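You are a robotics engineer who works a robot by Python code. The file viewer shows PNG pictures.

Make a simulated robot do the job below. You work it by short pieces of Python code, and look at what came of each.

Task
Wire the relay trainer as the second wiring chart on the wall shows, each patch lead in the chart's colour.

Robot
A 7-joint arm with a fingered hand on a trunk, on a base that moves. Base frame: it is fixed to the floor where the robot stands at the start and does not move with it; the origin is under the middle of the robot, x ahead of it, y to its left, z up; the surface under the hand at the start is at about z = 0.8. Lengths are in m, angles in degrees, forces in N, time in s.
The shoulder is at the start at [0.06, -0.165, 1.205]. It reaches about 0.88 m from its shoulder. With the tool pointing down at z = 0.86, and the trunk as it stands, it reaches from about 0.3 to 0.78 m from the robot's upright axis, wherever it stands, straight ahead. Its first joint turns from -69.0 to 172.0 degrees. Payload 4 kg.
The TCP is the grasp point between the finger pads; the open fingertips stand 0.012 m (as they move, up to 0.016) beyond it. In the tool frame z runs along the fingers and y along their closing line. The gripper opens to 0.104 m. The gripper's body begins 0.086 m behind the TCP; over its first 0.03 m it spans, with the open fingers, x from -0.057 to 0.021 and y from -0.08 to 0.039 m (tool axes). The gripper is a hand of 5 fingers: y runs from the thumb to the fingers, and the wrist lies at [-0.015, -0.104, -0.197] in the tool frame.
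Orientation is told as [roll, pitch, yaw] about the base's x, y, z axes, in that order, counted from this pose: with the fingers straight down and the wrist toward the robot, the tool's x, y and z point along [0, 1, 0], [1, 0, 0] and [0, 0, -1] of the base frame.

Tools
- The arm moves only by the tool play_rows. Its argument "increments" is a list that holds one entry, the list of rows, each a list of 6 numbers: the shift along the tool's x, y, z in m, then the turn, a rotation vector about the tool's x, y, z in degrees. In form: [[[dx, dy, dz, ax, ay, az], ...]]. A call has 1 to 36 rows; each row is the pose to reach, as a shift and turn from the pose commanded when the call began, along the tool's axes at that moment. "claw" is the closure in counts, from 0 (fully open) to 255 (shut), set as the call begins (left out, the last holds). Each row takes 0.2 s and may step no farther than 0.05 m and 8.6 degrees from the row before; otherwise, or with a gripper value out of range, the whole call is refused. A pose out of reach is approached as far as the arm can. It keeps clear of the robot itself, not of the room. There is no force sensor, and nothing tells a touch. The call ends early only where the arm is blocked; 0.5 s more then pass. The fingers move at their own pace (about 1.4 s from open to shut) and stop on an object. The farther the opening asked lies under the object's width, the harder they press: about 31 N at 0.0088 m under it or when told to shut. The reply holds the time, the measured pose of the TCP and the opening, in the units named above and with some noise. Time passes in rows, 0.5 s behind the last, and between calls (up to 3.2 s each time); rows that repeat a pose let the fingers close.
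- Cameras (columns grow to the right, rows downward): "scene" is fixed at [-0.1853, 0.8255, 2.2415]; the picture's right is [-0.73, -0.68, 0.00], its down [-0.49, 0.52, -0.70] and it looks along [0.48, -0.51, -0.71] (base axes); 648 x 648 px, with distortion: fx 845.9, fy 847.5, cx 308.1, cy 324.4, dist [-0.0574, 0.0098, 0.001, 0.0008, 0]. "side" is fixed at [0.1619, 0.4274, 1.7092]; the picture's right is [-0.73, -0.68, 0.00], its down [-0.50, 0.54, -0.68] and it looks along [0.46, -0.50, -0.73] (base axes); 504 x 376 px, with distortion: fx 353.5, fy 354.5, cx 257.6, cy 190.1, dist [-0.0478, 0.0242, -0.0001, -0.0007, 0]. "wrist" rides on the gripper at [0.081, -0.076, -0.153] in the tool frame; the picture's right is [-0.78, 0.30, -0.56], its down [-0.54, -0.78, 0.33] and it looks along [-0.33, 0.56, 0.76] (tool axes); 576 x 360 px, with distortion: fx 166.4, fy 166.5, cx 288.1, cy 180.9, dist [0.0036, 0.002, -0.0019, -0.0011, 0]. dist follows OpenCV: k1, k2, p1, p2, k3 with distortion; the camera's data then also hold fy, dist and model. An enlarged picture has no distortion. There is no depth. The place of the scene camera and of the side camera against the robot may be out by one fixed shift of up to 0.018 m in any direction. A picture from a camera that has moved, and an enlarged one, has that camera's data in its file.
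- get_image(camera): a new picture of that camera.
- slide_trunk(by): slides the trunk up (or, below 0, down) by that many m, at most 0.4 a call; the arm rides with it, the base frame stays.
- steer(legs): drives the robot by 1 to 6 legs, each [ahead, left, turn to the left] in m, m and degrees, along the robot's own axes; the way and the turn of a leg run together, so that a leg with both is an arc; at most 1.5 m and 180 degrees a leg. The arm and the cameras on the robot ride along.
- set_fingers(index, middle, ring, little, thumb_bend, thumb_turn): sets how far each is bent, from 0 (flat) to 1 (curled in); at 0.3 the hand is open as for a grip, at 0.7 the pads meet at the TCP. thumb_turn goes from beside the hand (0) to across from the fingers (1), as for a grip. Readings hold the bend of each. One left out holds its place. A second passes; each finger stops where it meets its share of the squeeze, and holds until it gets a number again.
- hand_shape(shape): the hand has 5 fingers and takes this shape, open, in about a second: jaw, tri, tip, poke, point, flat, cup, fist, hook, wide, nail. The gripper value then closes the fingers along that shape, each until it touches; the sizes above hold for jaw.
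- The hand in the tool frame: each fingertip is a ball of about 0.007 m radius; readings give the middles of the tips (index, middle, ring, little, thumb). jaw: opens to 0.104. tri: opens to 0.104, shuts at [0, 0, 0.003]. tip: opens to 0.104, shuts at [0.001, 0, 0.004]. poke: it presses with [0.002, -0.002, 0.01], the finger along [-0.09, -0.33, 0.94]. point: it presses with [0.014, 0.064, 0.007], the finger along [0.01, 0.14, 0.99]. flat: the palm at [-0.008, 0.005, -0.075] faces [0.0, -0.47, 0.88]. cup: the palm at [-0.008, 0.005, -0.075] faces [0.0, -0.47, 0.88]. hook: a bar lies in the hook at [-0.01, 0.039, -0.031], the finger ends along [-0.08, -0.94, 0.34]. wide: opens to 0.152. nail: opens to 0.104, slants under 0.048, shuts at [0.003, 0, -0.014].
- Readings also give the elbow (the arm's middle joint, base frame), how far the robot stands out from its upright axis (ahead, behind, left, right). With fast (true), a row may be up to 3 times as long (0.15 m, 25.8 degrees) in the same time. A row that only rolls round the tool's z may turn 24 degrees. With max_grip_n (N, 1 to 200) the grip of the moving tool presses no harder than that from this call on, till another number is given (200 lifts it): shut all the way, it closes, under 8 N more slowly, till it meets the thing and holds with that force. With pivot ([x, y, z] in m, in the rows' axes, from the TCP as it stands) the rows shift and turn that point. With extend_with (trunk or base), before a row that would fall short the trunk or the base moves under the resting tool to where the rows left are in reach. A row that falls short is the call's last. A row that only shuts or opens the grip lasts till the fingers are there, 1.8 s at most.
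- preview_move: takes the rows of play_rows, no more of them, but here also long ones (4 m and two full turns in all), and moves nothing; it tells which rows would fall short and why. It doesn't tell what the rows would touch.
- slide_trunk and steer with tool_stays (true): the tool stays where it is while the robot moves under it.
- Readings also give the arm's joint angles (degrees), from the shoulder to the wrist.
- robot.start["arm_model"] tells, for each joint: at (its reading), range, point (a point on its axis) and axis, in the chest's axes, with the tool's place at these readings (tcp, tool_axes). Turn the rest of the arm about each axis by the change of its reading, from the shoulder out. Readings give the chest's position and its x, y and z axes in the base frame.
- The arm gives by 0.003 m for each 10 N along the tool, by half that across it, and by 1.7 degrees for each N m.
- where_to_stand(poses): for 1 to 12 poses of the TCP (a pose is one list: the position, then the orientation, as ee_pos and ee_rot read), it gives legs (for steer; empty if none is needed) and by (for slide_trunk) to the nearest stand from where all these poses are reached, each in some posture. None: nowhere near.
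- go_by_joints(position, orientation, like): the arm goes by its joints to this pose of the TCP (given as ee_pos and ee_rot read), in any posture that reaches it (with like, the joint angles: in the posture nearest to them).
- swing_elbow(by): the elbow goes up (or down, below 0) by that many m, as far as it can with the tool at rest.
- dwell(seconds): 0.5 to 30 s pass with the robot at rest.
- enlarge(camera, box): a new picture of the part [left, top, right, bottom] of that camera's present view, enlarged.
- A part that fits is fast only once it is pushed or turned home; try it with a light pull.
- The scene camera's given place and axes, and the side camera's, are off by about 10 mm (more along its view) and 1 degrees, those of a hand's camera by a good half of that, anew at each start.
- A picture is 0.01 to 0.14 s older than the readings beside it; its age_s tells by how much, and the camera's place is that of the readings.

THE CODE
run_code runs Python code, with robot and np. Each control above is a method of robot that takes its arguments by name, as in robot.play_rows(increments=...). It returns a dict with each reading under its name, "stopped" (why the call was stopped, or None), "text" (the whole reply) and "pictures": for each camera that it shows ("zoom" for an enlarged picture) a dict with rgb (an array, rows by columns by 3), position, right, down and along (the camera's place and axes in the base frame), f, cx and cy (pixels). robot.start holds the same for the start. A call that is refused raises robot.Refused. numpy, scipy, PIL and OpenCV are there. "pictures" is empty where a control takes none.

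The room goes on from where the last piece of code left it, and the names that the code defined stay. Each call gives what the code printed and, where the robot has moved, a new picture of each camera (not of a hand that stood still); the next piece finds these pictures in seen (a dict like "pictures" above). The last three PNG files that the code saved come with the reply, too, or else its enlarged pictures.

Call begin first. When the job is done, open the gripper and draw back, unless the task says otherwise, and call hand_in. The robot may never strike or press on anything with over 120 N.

Request:
begin()

```text
The code runs in /workdir/runs/start0.
t: 0.0
ee_pos: [0.3972, -0.3302, 1.1333]
ee_rot: [0.0, 0.1, -0.1]
grip_width: 0.1036
shape: jaw
bend: [0.3, 0.3, 0.3, 0.3, 0.3, 0.97]
fingertips: [[0.006, 0.0579, 0.0031], [-0.0111, 0.0588, 0.0039], [-0.0284, 0.0594, 0.0003], [-0.0432, 0.0575, -0.0177], [-0.0001, -0.0588, 0.002]]
joint angles: [29.0, 120.6, -19.1, 129.7, 99.3, -50.4, 33.1]
elbow: [-0.0059, -0.4593, 1.3621]
trunk travel left (down, up): [-0.7, 0.21]
robot x, y, heading: [0.0021, -0.0001, 0.1]
stands out: [0.473, 0.24, 0.24, 0.544]
chest position: [0.0016, -0.0043, 1.2057]
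chest axes: [[1.0, 0.0, -0.0007], [0.0, 1.0, 0.0036], [0.0007, -0.0036, 1.0]]
at 0 s; pictures: scene, wrist, side
```

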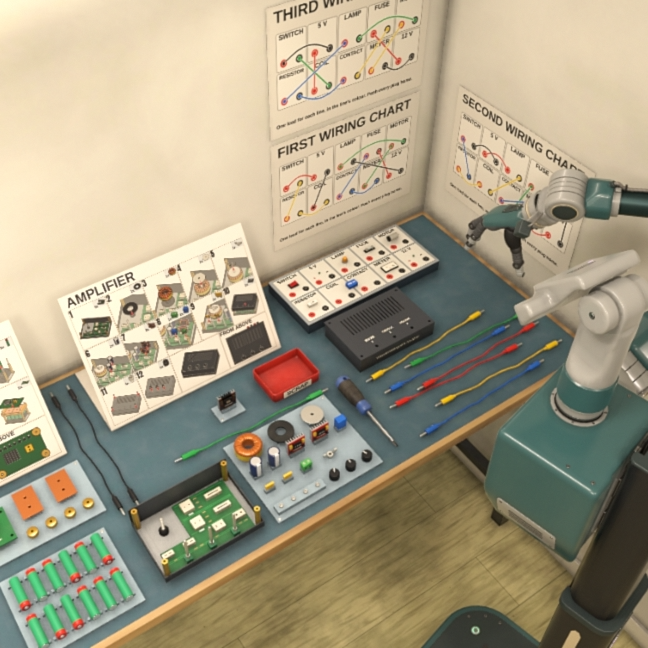

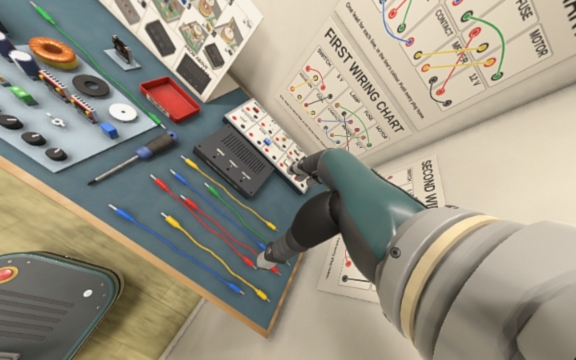

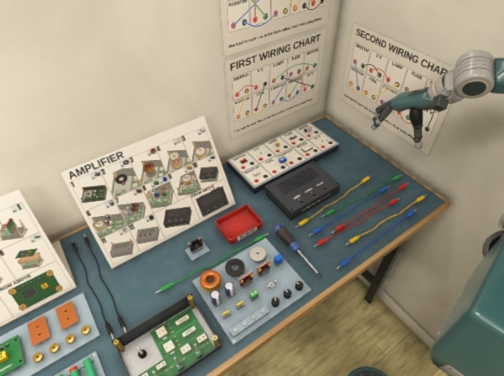

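```python
import json
print({k:(v if k!='pictures' else None) for k,v in robot.start.items() if k!='text'})
for k,p in robot.start['pictures'].items():
    print(k,{a:(b if a!='rgb' else b.shape) for a,b in p.items()})
r=robot.enlarge(camera='scene',box=[430,80,610,260])
r=robot.enlarge(camera='scene',box=[260,200,450,390])
r=robot.enlarge(camera='scene',box=[360,270,580,490])
print(r['text'])
```

```text
{'stopped': None, 't': 0.0, 'ee_pos': [0.3972, -0.3302, 1.1333], 'ee_rot': [0.0, 0.1, -0.1], 'grip_width': 0.1036, 'shape': 'jaw', 'bend': [0.3, 0.3, 0.3, 0.3, 0.3, 0.97], 'fingertips': [[0.006, 0.0579, 0.0031], [-0.0111, 0.0588, 0.0039], [-0.0284, 0.0594, 0.0003], [-0.0432, 0.0575, -0.0177], [-0.0001, -0.0588, 0.002]], 'joint angles': [29.0, 120.6, -19.1, 129.7, 99.3, -50.4, 33.1], 'elbow': [-0.0059, -0.4593, 1.3621], 'trunk travel left (down, up)': [-0.7, 0.21], 'robot x, y, heading': [0.0021, -0.0001, 0.1], 'stands out': [0.473, 0.24, 0.24, 0.544], 'chest position': [0.0016, -0.0043, 1.2057], 'chest axes': [[1.0, 0.0, -0.0007], [0.0, 1.0, 0.0036], [0.0007, -0.0036, 1.0]], 'pictures': None, 'arm_model': {'at': [28.98, 120.64, -19.07, 129.66, 99.32, -50.41, 33.13], 'range': [[-66.0, 170.0], [-23.0, 147.0], [-147.0, 147.0], [2.0, 144.0], [-164.0, 164.0], [-115.0, 115.0], [-172.0, 172.0]], 'point': [[0.0591, -0.0907, 0.0003], [0.0591, -0.1607, 0.0005], [0.0339, -0.2483, 0.0463], [-0.0057, -0.456, 0.1574], [0.0949, -0.4283, 0.1545], [0.2905, -0.3368, 0.1279], [0.3237, -0.337, 0.084]], 'axis': [[0.0, -1.0, 0.0036], [-0.8745, -0.0017, -0.4851], [-0.2472, -0.8588, 0.4487], [-0.1087, 0.4847, 0.8679], [0.899, 0.4205, -0.1223], [0.4362, -0.8353, 0.3346], [0.6026, -0.005, -0.798]], 'slides': [False, False, False, False, False, False, False], 'tcp': [0.3952, -0.323, -0.0694], 'tool_axes':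 [[0.0, 1.0, -0.0063], [1.0, 0.0, 0.001], [0.001, -0.0063, -1.0]]}}
scene {'position': array([-0.1853,  0.8255,  2.2415]), 'right': array([-0.7319, -0.6814,  0.    ]), 'down': array([-0.4865,  0.5225, -0.7002]), 'along': array([ 0.4771, -0.5125, -0.7139]), 'f': 845.9, 'cx': 308.1, 'cy': 324.4, 'fy': 847.5, 'dist': array([-0.0574,  0.0098,  0.001 ,  0.0008,  0.    ]), 'model': 'radial', 'age_s': 0.085, 'rgb': (648, 648, 3)}
wrist {'position': array([ 0.3222, -0.2511,  1.2865]), 'right': array([ 0.2971, -0.7767,  0.5553]), 'down': array([-0.7767, -0.5349, -0.3326]), 'along': array([ 0.5554, -0.3325, -0.7623]), 'f': 166.4, 'cx': 288.1, 'cy': 180.9, 'fy': 166.5, 'dist': array([ 0.0036,  0.002 , -0.0019, -0.0011,  0.    ]), 'model': 'radial', 'age_s': 0.083, 'rgb': (360, 576, 3)}
side {'position': array([0.1619, 0.4274, 1.7092]), 'right': array([-0.7348, -0.6783,  0.    ]), 'down': array([-0.4981,  0.5396, -0.6788]), 'along': array([ 0.4604, -0.4988, -0.7343]), 'f': 353.5, 'cx': 257.6, 'cy': 190.1, 'fy': 354.5, 'dist': array([-0.0478,  0.0242, -0.0001, -0.0007,  0.    ]), 'model': 'radial', 'age_s': 0.07, 'rgb': (376, 504, 3)}
2.92 times; it has an f, cx and cy of its own
at 0 s; pictures: 002_zoom.png, 003_zoom.png, 004_zoom.png
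```

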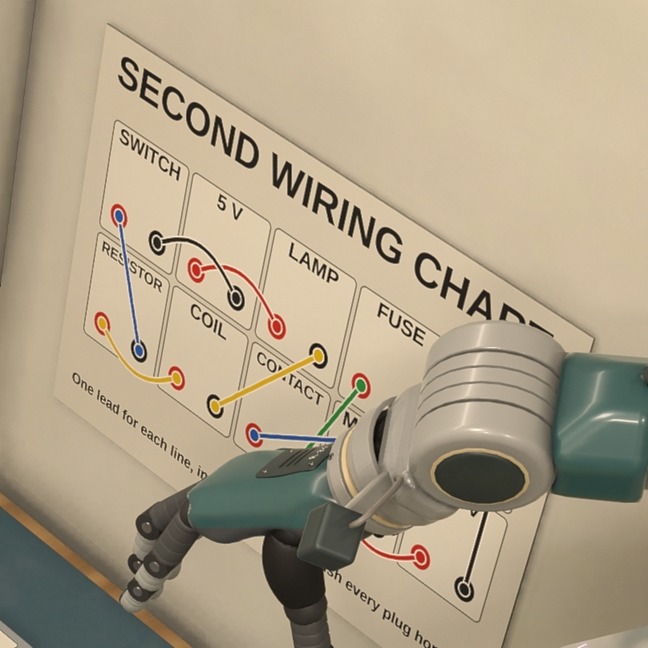

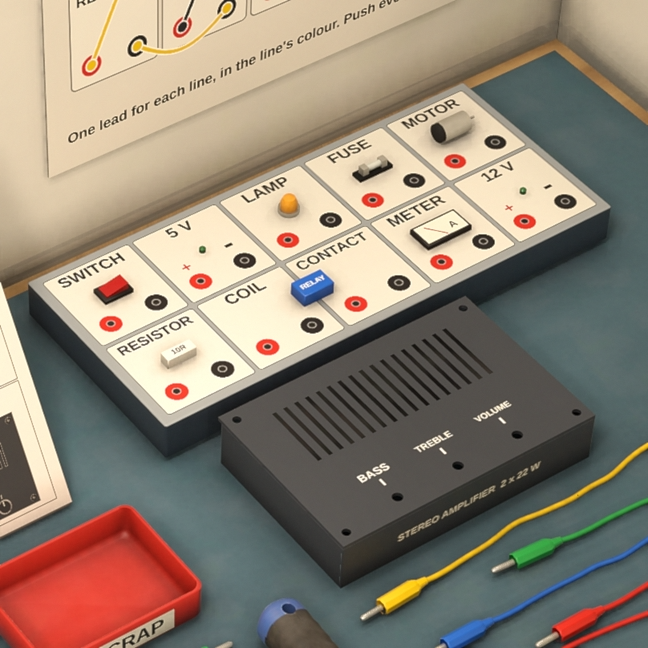

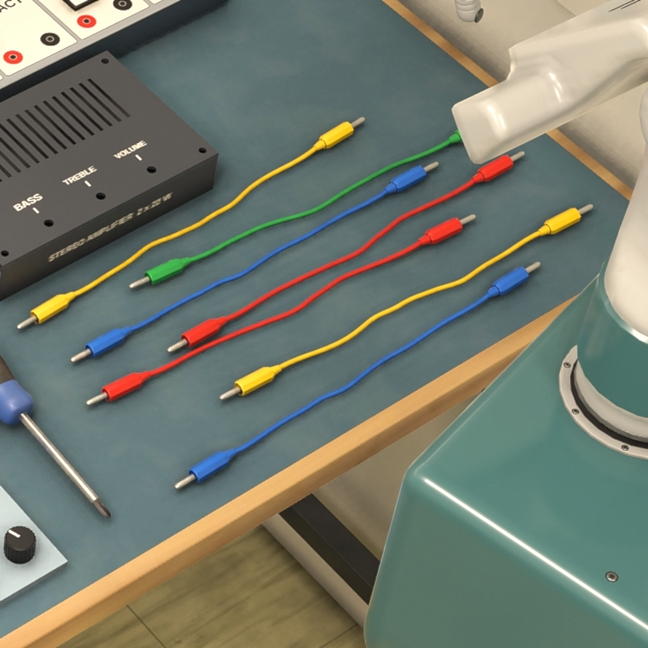

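```python
import cv2, time
from scipy.spatial.transform import Rotation as Ro
from PIL import Image, ImageDraw
R0=np.array([[0,1,0],[1,0,0],[0,0,-1.]]).T
def rpy2R(r): return Ro.from_euler('xyz',r,degrees=True).as_matrix()@R0
def R2rpy(R): return Ro.from_matrix(R@R0.T).as_euler('xyz',degrees=True)
class S: pass
st=S()
st.p=np.array(robot.start['ee_pos']); st.R=rpy2R(robot.start['ee_rot']); st.last=robot.start
def upd(r):
    st.last=r
    return r
def meas(r=None):
    r=r or st.last
    return np.array(r['ee_pos']), rpy2R(r['ee_rot'])
def brief(r=None):
    r=r or st.last
    print('t',r.get('t'),'pos',r.get('ee_pos'),'rot',r.get('ee_rot'),'w',r.get('grip_width'),'stop',r.get('stopped'),'q',r.get('joint angles'))
def rel(p0,R0_,p,R):
    return list(map(float,np.r_[R0_.T@(p-p0), Ro.from_matrix(R0_.T@R).as_rotvec(degrees=True)]))
def interp(p0,Ra,p1,Rb,ds=0.04,da=7.5):
    rv=Ro.from_matrix(Ra.T@Rb).as_rotvec()
    n=max(1,int(np.ceil(max(np.linalg.norm(p1-p0)/ds,np.degrees(np.linalg.norm(rv))/da)-1e-9)))
    return [(p0+(p1-p0)*i/n, Ra@Ro.from_rotvec(rv*i/n).as_matrix()) for i in range(1,n+1)]
def play(poses,**kw):
    r=None
    while poses:
        ch,poses=poses[:36],poses[36:]
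        rows=[rel(st.p,st.R,p,R) for p,R in ch]
        r=upd(robot.play_rows(increments=[rows],**kw))
        if r.get('stopped'):
            print('STOPPED',r['stopped']); print(r['text'])
            st.p,st.R=meas(r)
            return r
        st.p,st.R=ch[-1]
    return r
def move(p=None,R=None,ds=0.04,da=7.5,hold=0,**kw):
    p=st.p.copy() if p is None else np.array(p,float)
    R=st.R if R is None else R
    return play(interp(st.p,st.R,p,R,ds,da)+[(p,R)]*hold,**kw)
r=move([0.42,-0.05,1.2])
print(r['text'])
robot.enlarge(camera='scene',box=[430,80,620,270])
robot.enlarge(camera='side',box=[335,15,475,155])
```

```text
t: 2.8
ee_pos: [0.42, -0.0495, 1.2014]
ee_rot: [0.0, 0.2, -0.1]
grip_width: 0.1036
shape: jaw
bend: [0.3, 0.3, 0.3, 0.3, 0.3, 0.97]
fingertips: [[0.006, 0.0579, 0.0031], [-0.0111, 0.0588, 0.0039], [-0.0284, 0.0594, 0.0003], [-0.0432, 0.0575, -0.0177], [-0.0001, -0.0588, 0.002]]
joint angles: [-21.5, 145.9, 55.4, 125.9, 103.5, -63.2, 80.6]
elbow: [0.1787, -0.3409, 1.4715]
joints allow a turn about the tool's z of: [20.0, -150.0]
trunk travel left (down, up): [-0.7, 0.21]
robot x, y, heading: [0.0021, -0.0001, 0.1]
stands out: [0.497, 0.24, 0.24, 0.422]
chest position: [0.002, -0.0034, 1.2064]
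chest axes: [[1.0, 0.0, -0.0016], [0.0, 1.0, 0.0022], [0.0016, -0.0022, 1.0]]
at 3 s; pictures: scene, wrist, side, 006_zoom.png, 007_zoom.png
```

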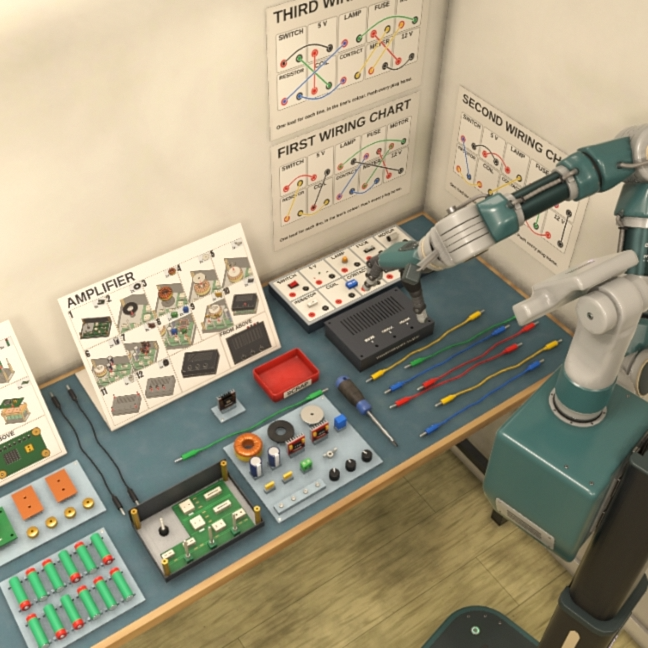

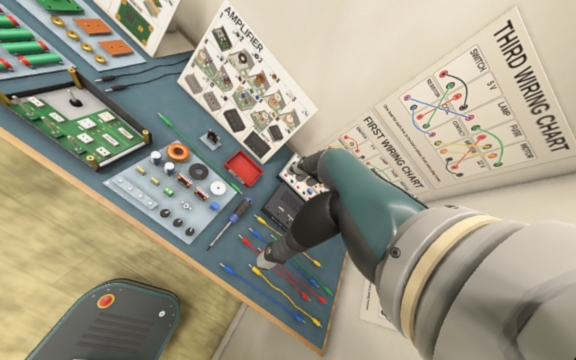

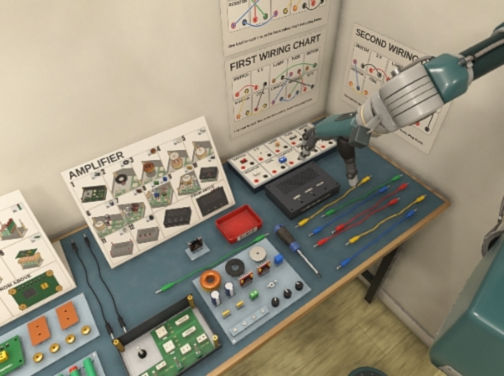

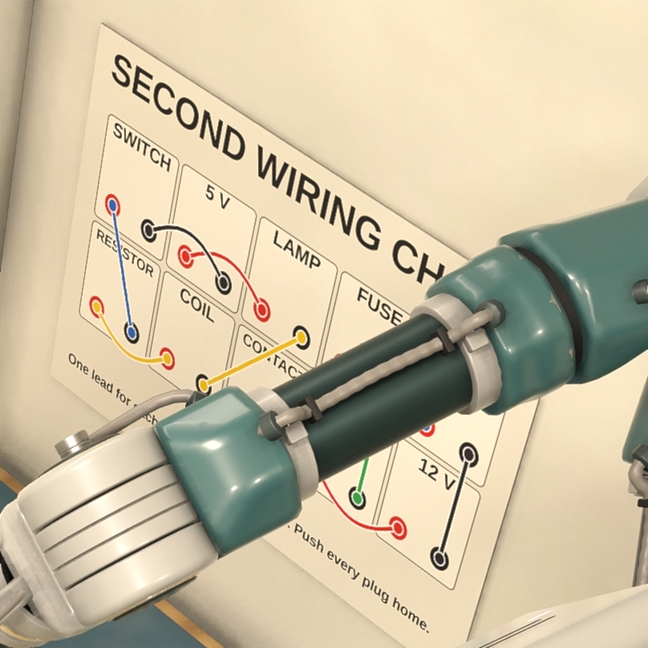

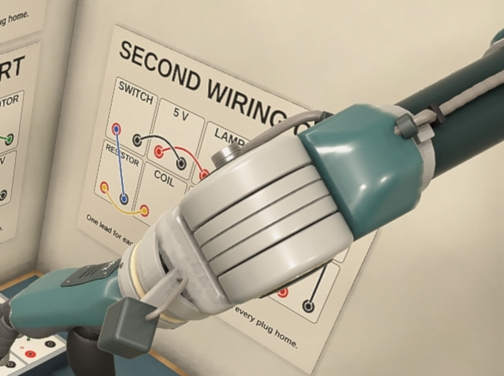

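```python
r=move([0.45,-0.15,1.0])
brief()
robot.enlarge(camera='scene',box=[430,80,620,270])
robot.enlarge(camera='side',box=[335,15,475,155])
```

```text
t 4.5 pos [0.4485, -0.1477, 0.9991] rot [0.1, 0.2, -0.1] w 0.1034 stop None q [-46.7, 128.7, 38.9, 136.4, 55.5, -56.9, 93.9]
at 4 s; pictures: scene, wrist, side, 010_zoom.png, 011_zoom.png
```

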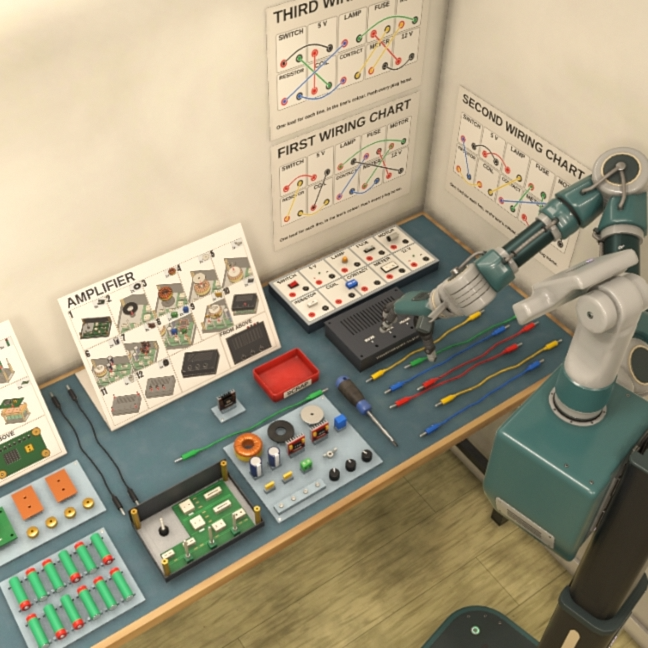

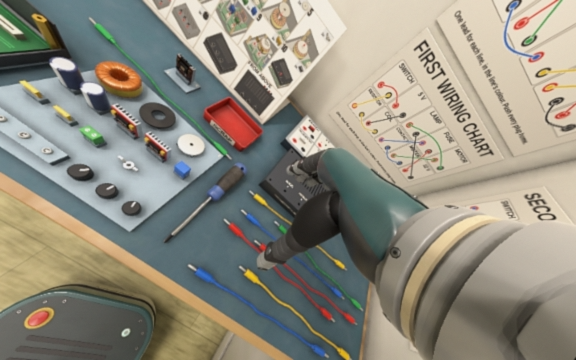

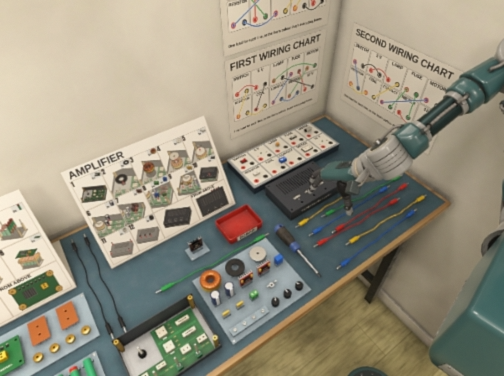

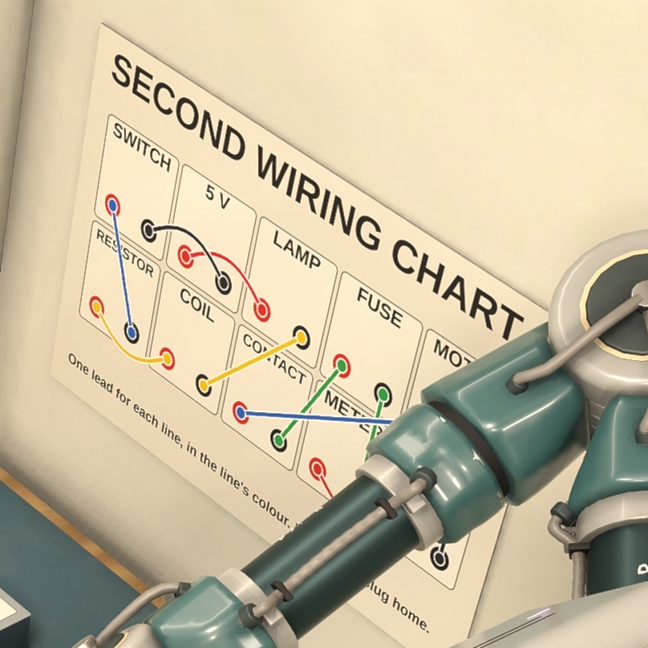

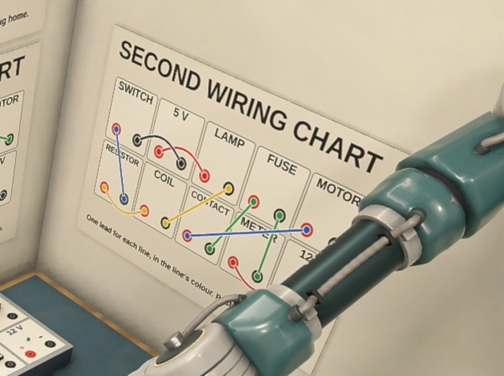

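```python
def K_(c): return np.array([[c['f'],0,c['cx']],[0,c.get('fy',c['f']),c['cy']],[0,0,1.]])
def D_(c): return np.array(c.get('dist',np.zeros(5)),float) if c.get('dist') is not None else np.zeros(5)
def Rc_(c):
    M=np.array([c['right'],c['down'],c['along']],float).T
    u,s,v=np.linalg.svd(M); return u@v
def ray(c,uv):
    n=cv2.undistortPoints(np.array([[uv]],float),K_(c),D_(c))[0,0]
    d=Rc_(c)@np.r_[n,1]; return np.array(c['position'],float),d/np.linalg.norm(d)
def onz(c,uv,z):
    o,d=ray(c,uv); return o+d*(z-o[2])/d[2]
def proj(c,P):
    P=np.atleast_2d(np.array(P,float)); Q=(P-np.array(c['position']))@Rc_(c)
    return cv2.projectPoints(Q,np.zeros(3),np.zeros(3),K_(c),D_(c))[0][:,0]
def tri(rays):
    A=np.zeros((3,3));b=np.zeros(3)
    for o,d in rays:
        M=np.eye(3)-np.outer(d,d);A+=M;b+=M@o
    P=np.linalg.solve(A,b)
    return P,[float(np.linalg.norm(np.cross(P-o,d))) for o,d in rays]
np.set_printoptions(precision=4,suppress=True,linewidth=160)
sc=robot.start['pictures']['scene']
for n,uv,z in [('tr BL',(269,283),.83),('tr BR',(397,224),.83),('tr FL',(308,325),.83),('tr FR',(439,260),.83),('amp FL',(360,359),.84),('amp FR',(434,321),.84),('amp BL',(325,323),.84),('amp BR',(397,287),.84),('y1 L',(367,380),.805),('y1 R',(484,311),.805),('b2 L',(420,436),.805),('b2 R',(543,360),.805),('tab corner back',(425,213),.8),('tab edge',(300,532),.8),('tab edge',(560,368),.8),('green L',(175,461),.805),('green R',(328,390),.805),('blk',(52,392),.805),('blk',(125,515),.805),('blk',(67,384),.805),('blk',(139,506),.805),('tray',(287,372),.82)]:
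    print(n,onz(sc,uv,z))
print(robot.enlarge(camera='wrist',box=[230,120,360,250])['pictures']['zoom'].keys())
r=upd(robot.hand_shape(shape='tip'));print(r['text'])
```

```text
tr BL [ 0.9252 -0.2264  0.83  ]
tr BR [ 0.8391 -0.6204  0.83  ]
tr FL [ 0.7568 -0.1862  0.83  ]
tr FR [ 0.6709 -0.5802  0.83  ]
amp FL [ 0.593  -0.1805  0.84  ]
amp FR [ 0.544  -0.3888  0.84  ]
amp BL [ 0.7257 -0.2107  0.84  ]
amp BR [ 0.6799 -0.4205  0.84  ]
y1 L [ 0.56   -0.1683  0.805 ]
y1 R [ 0.494  -0.5292  0.805 ]
b2 L [ 0.3778 -0.1257  0.805 ]
b2 R [ 0.3029 -0.4893  0.805 ]
tab corner back [ 0.8347 -0.7413  0.8   ]
tab edge [0.4081 0.2111 0.8   ]
tab edge [ 0.2627 -0.4994  0.8   ]
green L [0.7075 0.2688 0.805 ]
green R [ 0.6043 -0.0873  0.805 ]
blk [1.048  0.3348 0.805 ]
blk [0.6819 0.4203 0.805 ]
blk [1.0426 0.298  0.805 ]
blk [0.6778 0.3883 0.805 ]
tray [ 0.698  -0.0542  0.82  ]
dict_keys(['position', 'right', 'down', 'along', 'f', 'cx', 'cy', 'age_s', 'rgb'])
t: 5.4
ee_pos: [0.4487, -0.1481, 0.9993]
ee_rot: [0.0, 0.2, -0.1]
grip_width: 0.099
shape: tip
bend: [0.31, 0.9, 0.93, 0.92, 0.33, 0.97]
fingertips: [[0.0002, 0.0577, 0.004], [-0.0082, -0.0039, -0.042], [-0.0254, -0.0069, -0.0516], [-0.0359, -0.0085, -0.0562], [-0.0001, -0.0588, 0.002]]
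joint angles: [-46.7, 128.7, 38.8, 136.4, 55.4, -56.9, 93.8]
elbow: [0.2318, -0.4207, 1.3463]
trunk travel left (down, up): [-0.7, 0.21]
robot x, y, heading: [0.0021, -0.0001, 0.1]
stands out: [0.516, 0.24, 0.24, 0.502]
chest position: [0.0024, -0.0042, 1.2047]
chest axes: [[1.0, 0.0, -0.0019], [0.0, 1.0, 0.0028], [0.0019, -0.0028, 1.0]]
at 5 s; pictures: scene, wrist, side, 013_zoom.png
```

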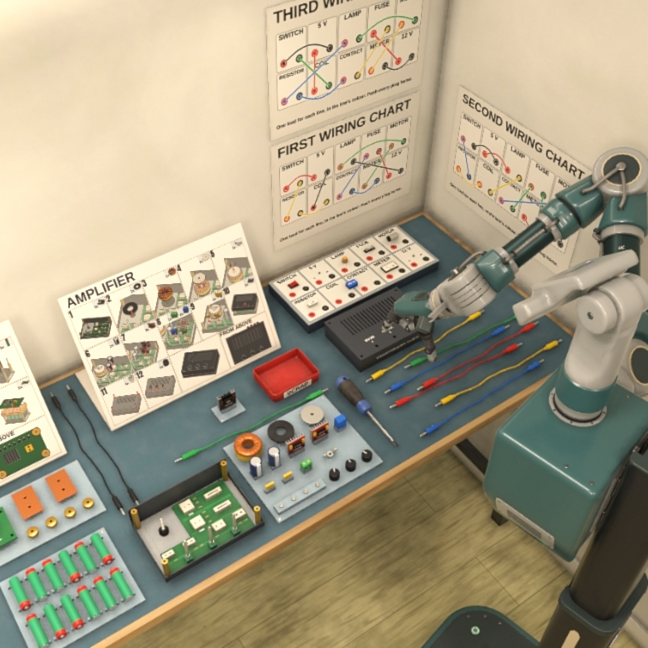

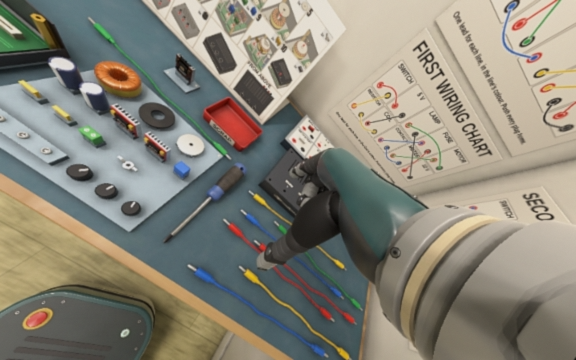

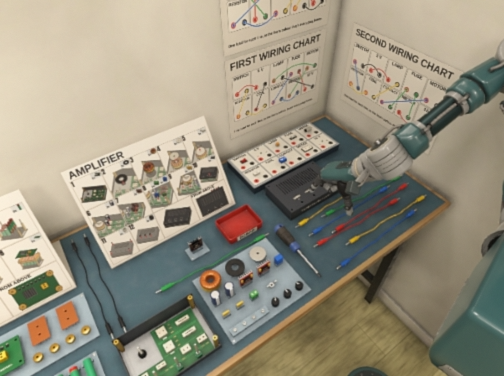

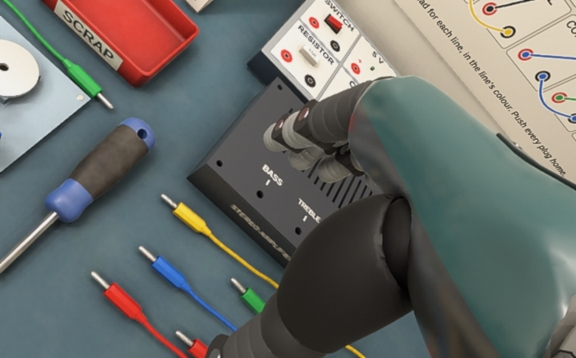

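```python
am=robot.start['arm_model']
AT=np.array(am['at']);PT=np.array(am['point']);AX=np.array(am['axis']);AX/=np.linalg.norm(AX,axis=1)[:,None];RNG=np.array(am['range'])
T0p=np.array(am['tcp']);T0R=np.array(am['tool_axes']).T
u_,s_,v_=np.linalg.svd(T0R);T0R=u_@v_
def rotm(ax,a):
    Kx=np.array([[0,-ax[2],ax[1]],[ax[2],0,-ax[0]],[-ax[1],ax[0],0]]);return np.eye(3)+np.sin(a)*Kx+(1-np.cos(a))*Kx@Kx
def fk(q):
    R=np.eye(3);t=np.zeros(3);pts=[];axs=[]
    for i in range(7):
        pts.append(R@PT[i]+t);axs.append(R@AX[i])
        Ri=rotm(AX[i],np.radians(q[i]-AT[i]));ti=PT[i]-Ri@PT[i]
        t=R@ti+t;R=R@Ri
    return R@T0p+t,R@T0R,np.array(pts),np.array(axs)
r=st.last
p,R,pts,axs=fk(r['joint angles']);C=np.array(r['chest axes']).T;cp=np.array(r['chest position'])
print(C@p+cp,R2rpy(C@R),C@pts[3]+cp)
print((pts-p)@R)
r=upd(robot.play_rows(increments=[[[0,0,0,0,0,0]]*3],claw=200));print(r['text'])
robot.enlarge(camera='wrist',box=[235,185,295,245])
robot.enlarge(camera='wrist',box=[250,140,350,240])
robot.enlarge(camera='scene',box=[370,260,478,368])
```

```text
[ 0.4486 -0.1456  1.0001] [-0.1217  0.0253  0.005 ] [ 0.2342 -0.4223  1.3459]
[[ 0.0503 -0.3872 -0.2045]
 [-0.0197 -0.3872 -0.2044]
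 [-0.0994 -0.3407 -0.248 ]
 [-0.2774 -0.2146 -0.3451]
 [-0.1969 -0.1663 -0.2995]
 [-0.015  -0.1044 -0.1974]
 [-0.015  -0.0713 -0.1534]]
t: 7.6
ee_pos: [0.4488, -0.1481, 0.9992]
ee_rot: [0.0, 0.2, -0.1]
grip_width: 0.0226
shape: tip
bend: [0.61, 0.93, 0.95, 0.96, 0.62, 1.0]
fingertips: [[0.0017, 0.0184, 0.0037], [-0.0089, -0.0034, -0.0466], [-0.0255, -0.0078, -0.0551], [-0.036, -0.0082, -0.0612], [-0.0006, -0.0186, 0.0032]]
joint angles: [-46.7, 128.7, 38.8, 136.4, 55.5, -56.9, 93.7]
elbow: [0.2318, -0.4207, 1.3463]
joints allow a turn about the tool's z of: [70.0, -40.0]
trunk travel left (down, up): [-0.7, 0.21]
robot x, y, heading: [0.0021, -0.0001, 0.1]
stands out: [0.494, 0.24, 0.24, 0.502]
chest position: [0.0024, -0.0042, 1.2047]
chest axes: [[1.0, 0.0, -0.0019], [0.0, 1.0, 0.0028], [0.0019, -0.0028, 1.0]]
at 8 s; pictures: scene, wrist, side, 017_zoom.png, 018_zoom.png, 019_zoom.png
```

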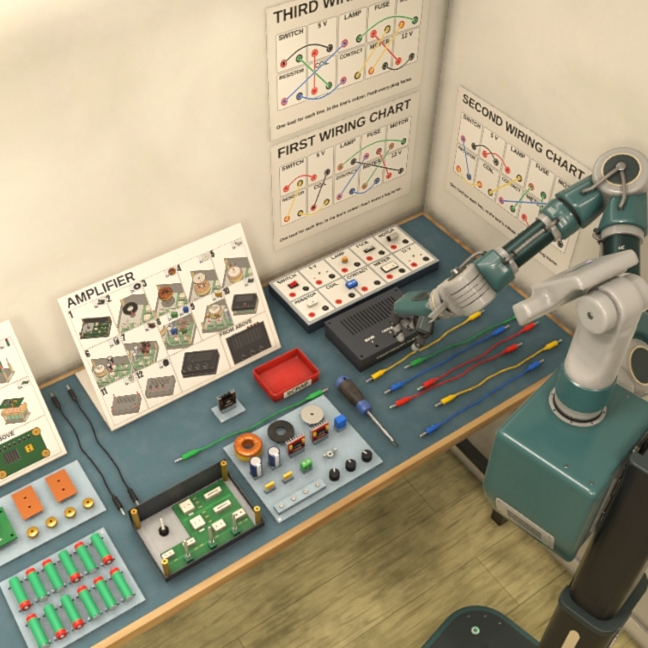

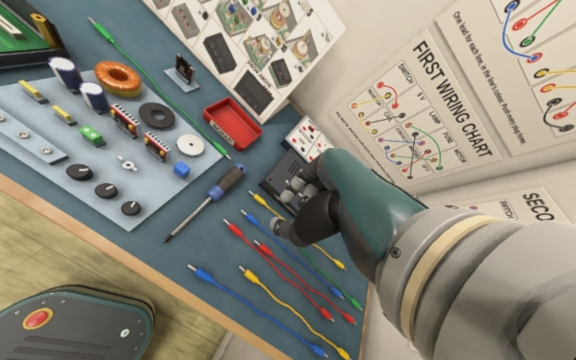

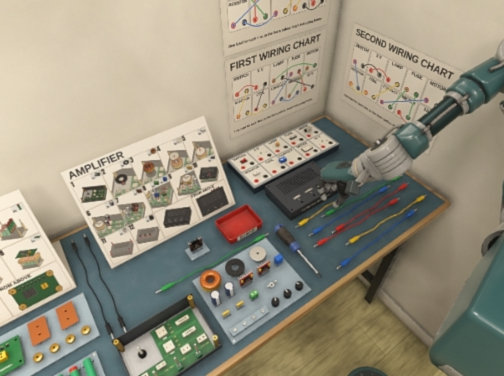

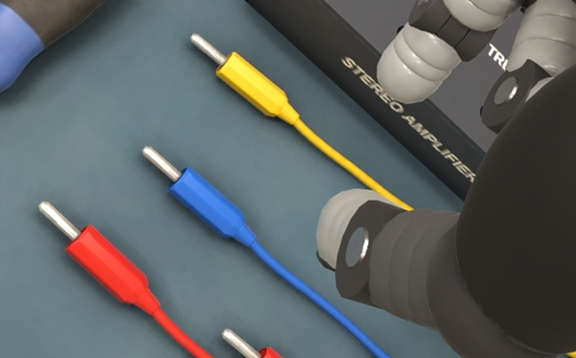

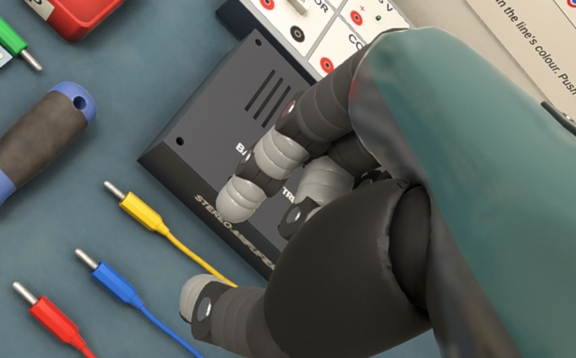

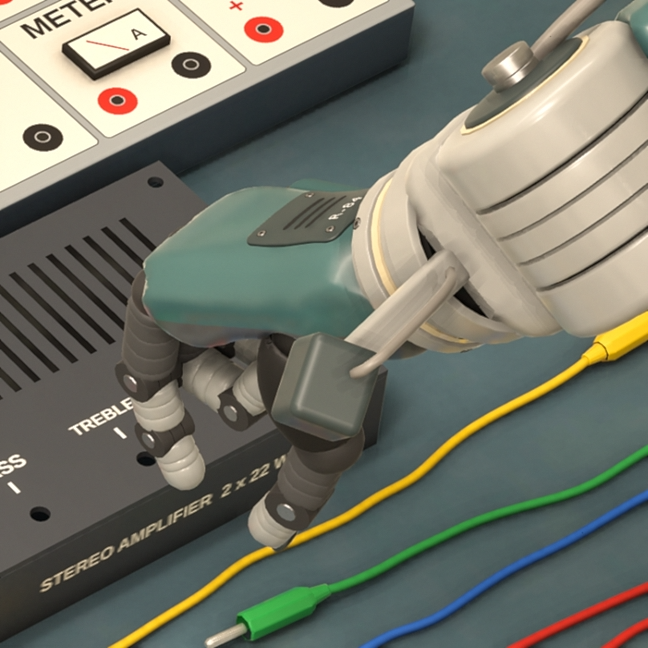

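```python
TH=np.radians(-12.0)
U=np.array([np.cos(TH),np.sin(TH),0]);V=np.array([-np.sin(TH),np.cos(TH),0]);Z=np.array([0,0,1.]);DN=-Z
def W(u,v,z): return u*U+v*V+z*Z
def uvz(p): p=np.array(p);return np.stack([p@U,p@V,p[...,2]],-1)
def hd(a): a=np.radians(a);return np.cos(a)*U+np.sin(a)*V   # heading in table frame
def Rpick(a,th=50):
    a=hd(a);c,s=np.cos(np.radians(th)),np.sin(np.radians(th))
    z=c*a+s*DN;x=s*a-c*DN;return np.array([x,np.cross(z,x),z]).T
def Rins(h,th=50):
    h=hd(h);c,s=np.cos(np.radians(th)),np.sin(np.radians(th))
    z=c*DN+s*h;x=s*DN-c*h;return np.array([x,np.cross(z,x),z]).T
def ik(p,R,q0,it=100):
    q=np.array(q0,float)
    for i in range(it):
        pp,RR,pts,axs=fk(q)
        e=np.r_[p-pp,0.3*Ro.from_matrix(R@RR.T).as_rotvec()]
        if np.linalg.norm(e)<2e-4: return q,True
        J=np.r_[np.cross(axs,pp-pts).T,0.3*axs.T]
        dq=np.degrees(J.T@np.linalg.solve(J@J.T+1e-4*np.eye(6),e))
        lim=((q<=RNG[:,0]+1e-6)&(dq<0))|((q>=RNG[:,1]-1e-6)&(dq>0))
        if lim.any():
            J[:,lim]=0;dq=np.degrees(J.T@np.linalg.solve(J@J.T+1e-4*np.eye(6),e))
        m=np.abs(dq).max()
        if m>20:dq*=20/m
        q=np.clip(q+dq,RNG[:,0],RNG[:,1])
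    return q,False
rng=np.random.default_rng(0)
def chest(bu,bv,hdg,z):
    Rz=Ro.from_euler('z',hdg-12,degrees=True).as_matrix();return W(bu,bv,z),Rz
def sols(p,R,ch,n=16):
    cp,C=ch;out=[]
    for i in range(n):
        q0=RNG[:,0]+(RNG[:,1]-RNG[:,0])*(0.15+0.7*rng.random(7))
        q,ok=ik(C.T@(p-cp),C.T@R,q0,50)
        if ok:
            el=C@fk(q)[2][3]+cp
            out.append((min((q-RNG[:,0]).min(),(RNG[:,1]-q).min()),q,uvz(el)))
    out.sort(key=lambda x:-x[0]);return out
ch=chest(0.1,-0.05,0,1.2)
t=time.time()
for h in [-60,-30,0,30,60,90]:
    for v in [-0.05,-0.41]:
        o=sols(W(0.87,v,0.86),Rins(h),ch,10)
        print('ins',h,v,len(o),[(round(a),np.round(b).astype(int).tolist(),c.round(2).tolist()) for a,b,c in o[:2]])
for a in range(-180,180,30):
    o=sols(W(0.6,-0.25,0.81),Rpick(a),ch,10)
    print('pick',a,len(o),[(round(a),np.round(b).astype(int).tolist(),c.round(2).tolist()) for a,b,c in o[:2]])
print(time.time()-t)
```

```text
ins -60 -0.05 4 [(2, [48, -21, -5, 43, -51, -47, -13], [0.41, -0.09, 1.0]), (1, [48, -22, -4, 43, -52, -47, -13], [0.41, -0.08, 1.0])]
ins -60 -0.41 8 [(55, [70, 40, -92, 57, 22, -32, 15], [0.42, -0.41, 1.11]), (41, [42, 18, -8, 57, 3, -41, -44], [0.39, -0.31, 0.97])]
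ins -30 -0.05 5 [(38, [76, 15, -103, 61, 21, -32, 17], [0.48, -0.28, 1.12]), (16, [40, -7, -16, 61, 1, -42, -58], [0.39, -0.17, 0.96])]
ins -30 -0.41 6 [(43, [43, 20, 6, 51, 48, -48, -108], [0.39, -0.33, 0.98]), (35, [45, 12, 24, 51, 35, -54, -117], [0.41, -0.29, 0.98])]
ins 0 -0.05 7 [(44, [70, 21, -89, 54, -72, 17, 83], [0.47, -0.31, 1.09]), (43, [66, 20, -79, 54, -83, 22, 86], [0.46, -0.31, 1.07])]
ins 0 -0.41 0 []
ins 30 -0.05 0 []
ins 30 -0.41 0 []
ins 60 -0.05 0 []
ins 60 -0.41 0 []
ins 90 -0.05 0 []
ins 90 -0.41 0 []
pick -180 6 [(18, [73, 27, -114, 31, -30, 97, 98], [0.46, -0.35, 1.1]), (15, [77, 24, -132, 31, -15, 96, 94], [0.46, -0.34, 1.12])]
pick -150 0 []
pick -120 7 [(6, [78, -11, 141, 27, 29, 107, 38], [0.48, -0.16, 1.11]), (5, [75, -14, 124, 27, 45, 110, 35], [0.48, -0.15, 1.1])]
pick -90 4 [(0, [73, 15, -108, 53, -90, 115, 55], [0.48, -0.28, 1.1]), (0, [73, 15, -107, 53, -90, 115, 55], [0.48, -0.28, 1.1])]
pick -60 8 [(3, [76, 20, -113, 77, -106, 112, 46], [0.47, -0.31, 1.11]), (3, [76, 20, -113, 77, -106, 112, 46], [0.47, -0.31, 1.11])]
pick -30 7 [(8, [10, -4, -17, 98, -55, -107, 134], [0.24, -0.18, 0.87]), (3, [7, -20, -2, 98, -71, -91, 126], [0.22, -0.09, 0.89])]
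pick 0 9 [(25, [-1, 6, -17, 113, 139, 86, -64], [0.17, -0.24, 0.86]), (9, [74, 40, -119, 113, -155, 100, 15], [0.42, -0.42, 1.12])]
pick 30 7 [(24, [-10, 10, -3, 120, -15, -62, 84], [0.12, -0.27, 0.87]), (24, [-8, 24, -13, 120, -14, -66, 101], [0.14, -0.35, 0.89])]
pick 60 7 [(29, [-5, 50, -19, 115, 19, -40, 86], [0.16, -0.47, 0.98]), (29, [-2, 55, -25, 115, 16, -39, 95], [0.17, -0.48, 1.0])]
pick 90 10 [(36, [4, 13, 19, 100, 55, -77, -1], [0.2, -0.29, 0.87]), (32, [5, 9, 22, 100, 52, -80, -3], [0.21, -0.28, 0.87])]
pick 120 9 [(53, [27, 54, -39, 80, 111, -58, -23], [0.27, -0.48, 1.02]), (47, [32, 56, -47, 80, 117, -54, -25], [0.28, -0.49, 1.04])]
pick 150 7 [(28, [45, 42, -49, 57, -69, 87, 133], [0.36, -0.43, 1.02]), (21, [39, 36, -31, 57, 98, -94, -45], [0.35, -0.4, 0.99])]
5.153396368026733
at 8 s; pictures: none, as the robot has not moved
```

```python
def zoom(cam,box):
    return robot.enlarge(camera=cam,box=[float(b) for b in box])['pictures']['zoom']
z1=zoom('side',[300,200,504,376]); z2=zoom('scene',[400,380,648,648])
w0=robot.start['pictures']['wrist']
Image.fromarray(w0['rgb']).resize((1440,900),Image.LANCZOS).save('a.png')
Image.fromarray(z1['rgb']).save('b.png');Image.fromarray(z2['rgb']).save('c.png')
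print(z1['rgb'].shape,z2['rgb'].shape)
```

```text
(376, 504, 3) (648, 648, 3)
at 8 s; pictures: a.png, b.png, c.png
```

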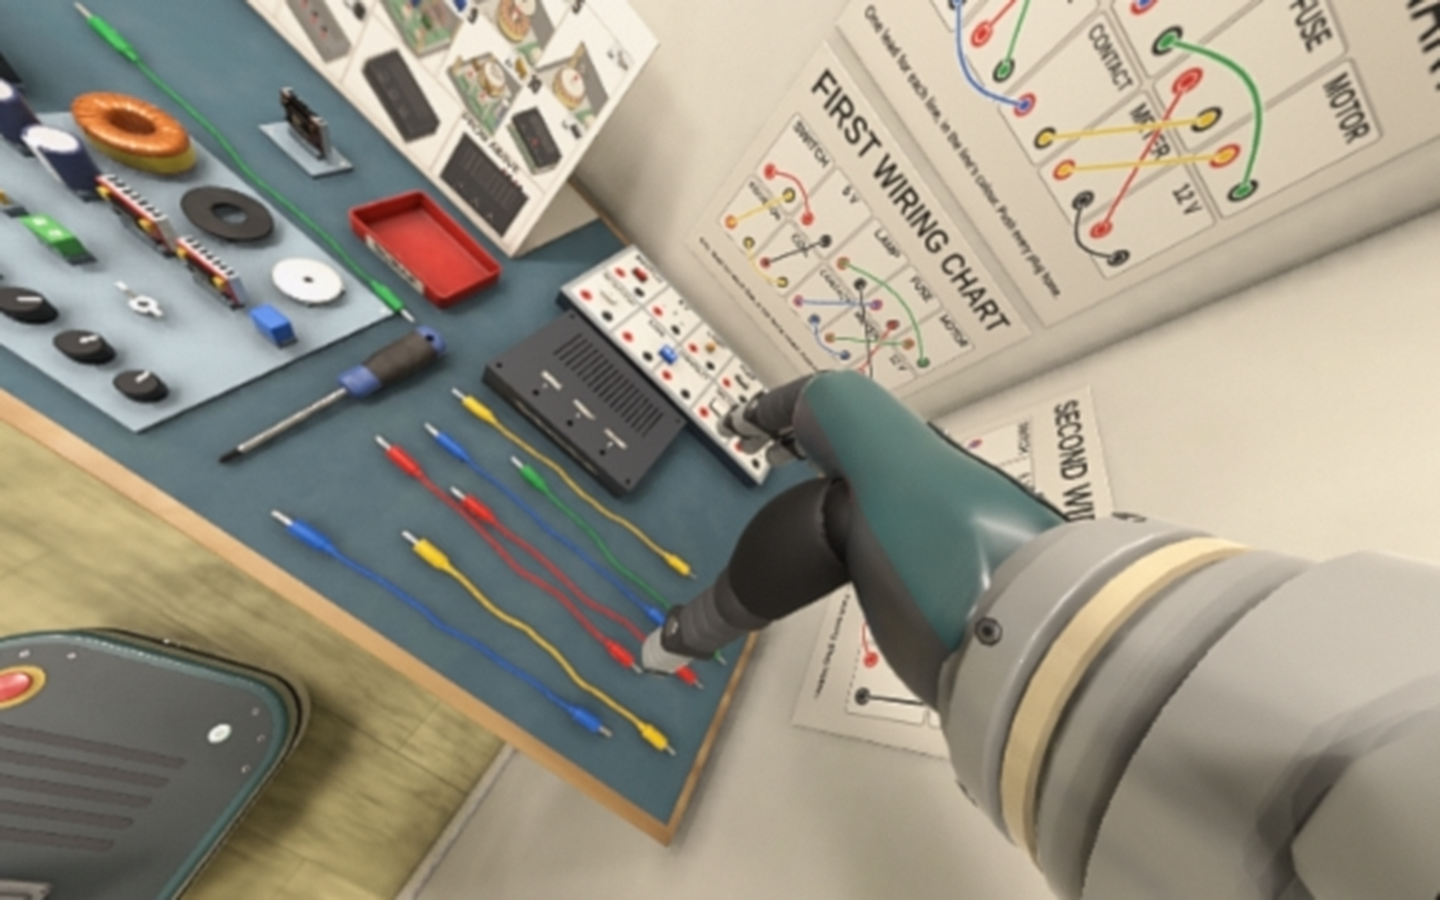

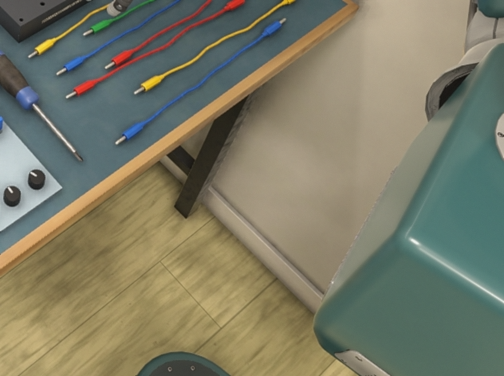

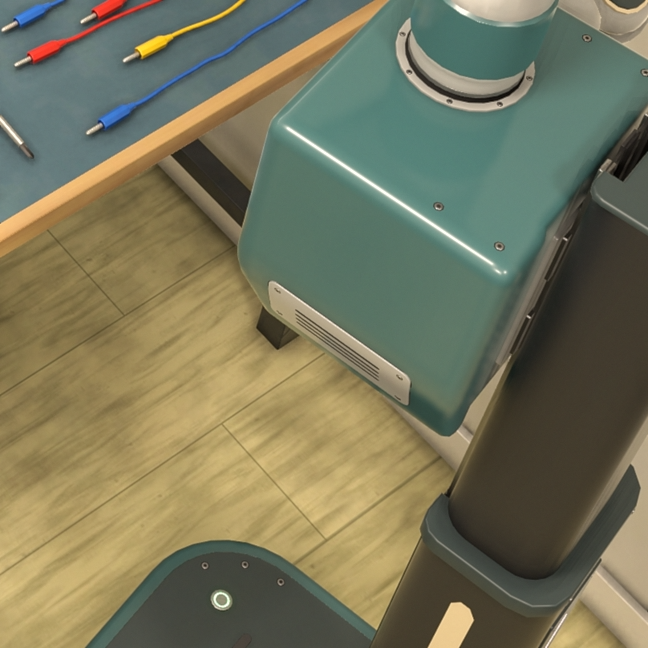

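```python
print('baseboard',[uvz(onz(z1,p,0)) for p in [(205,205),(310,310)]],[uvz(onz(z2,p,0)) for p in [(160,168),(238,243),(450,462)]],uvz(onz(w0,(400/2.5,895/2.5),0)))
print('leg foot',uvz(onz(z1,(185,217),0)),uvz(onz(z2,(278,348),0)))
print('table corner',uvz(onz(w0,(668/2.5,843/2.5),0.8)),uvz(onz(z1,(358,8),0.8)))
print('chest top FL',tri([ray(z2,(275,122)),ray(z1,(408,238))]))
print('chest bot FL',tri([ray(z2,(243,268)),ray(z1,(317,330))]))
for y in [0.08,0.1,0.12]:
    o=[]
    for p in [(275,122),(243,268),(508,272),(455,432)]:
        a,d=ray(z2,p);o.append(a+d*(y-a[1])/d[1])
    print(np.array(o))
print('chart2 TL',uvz(tri([ray(sc,(460,86)),ray(w0,(1090/2.5,385/2.5))])[0]))
print('chart1 TL',uvz(tri([ray(sc,(271,144)),ray(w0,(828/2.5,42/2.5))])[0]))
print('sign TR',uvz(tri([ray(sc,(243,223)),ray(w0,(660/2.5,42/2.5))])[0]),'BR',uvz(tri([ray(sc,(281,347)),ray(w0,(515/2.5,255/2.5))])[0]))
```

```text
baseboard [array([ 0.38  , -0.5372,  0.    ]), array([ 0.0758, -0.537 ,  0.    ])] [array([ 0.7128, -0.5433,  0.    ]), array([ 0.563 , -0.5464,  0.    ]), array([ 0.185 , -0.5389,  0.    ])] [ 0.0182 -0.5156  0.    ]
leg foot [ 0.387  -0.4737  0.    ] [ 0.4184 -0.4789  0.    ]
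table corner [ 0.3449 -0.5044  0.8   ] [ 0.322  -0.5365  0.8   ]
chest top FL (array([0.0969, 0.1482, 1.3371]), [0.0004303341456165817, 0.0004303341456167781])
chest bot FL (array([0.0931, 0.1456, 1.1928]), [0.0015368728558508339, 0.0015368728558510993])
[[ 0.1254  0.08    1.2452]
 [ 0.1209  0.08    1.0886]
 [-0.0348  0.08    1.2466]
 [-0.0443  0.08    1.0733]]
[[ 0.1171  0.1     1.272 ]
 [ 0.1127  0.1     1.1195]
 [-0.0388  0.1     1.2733]
 [-0.0481  0.1     1.1046]]
[[ 0.1088  0.12    1.2987]
 [ 0.1045  0.12    1.1504]
 [-0.0429  0.12    1.3   ]
 [-0.0519  0.12    1.136 ]]
chart2 TL [ 0.9476 -0.5723  1.1822]
chart1 TL [ 0.99  -0.065  1.171]
sign TR [0.9008 0.0625 1.0705] BR [0.7493 0.0653 0.8222]
at 8 s; pictures: none, as the robot has not moved
```

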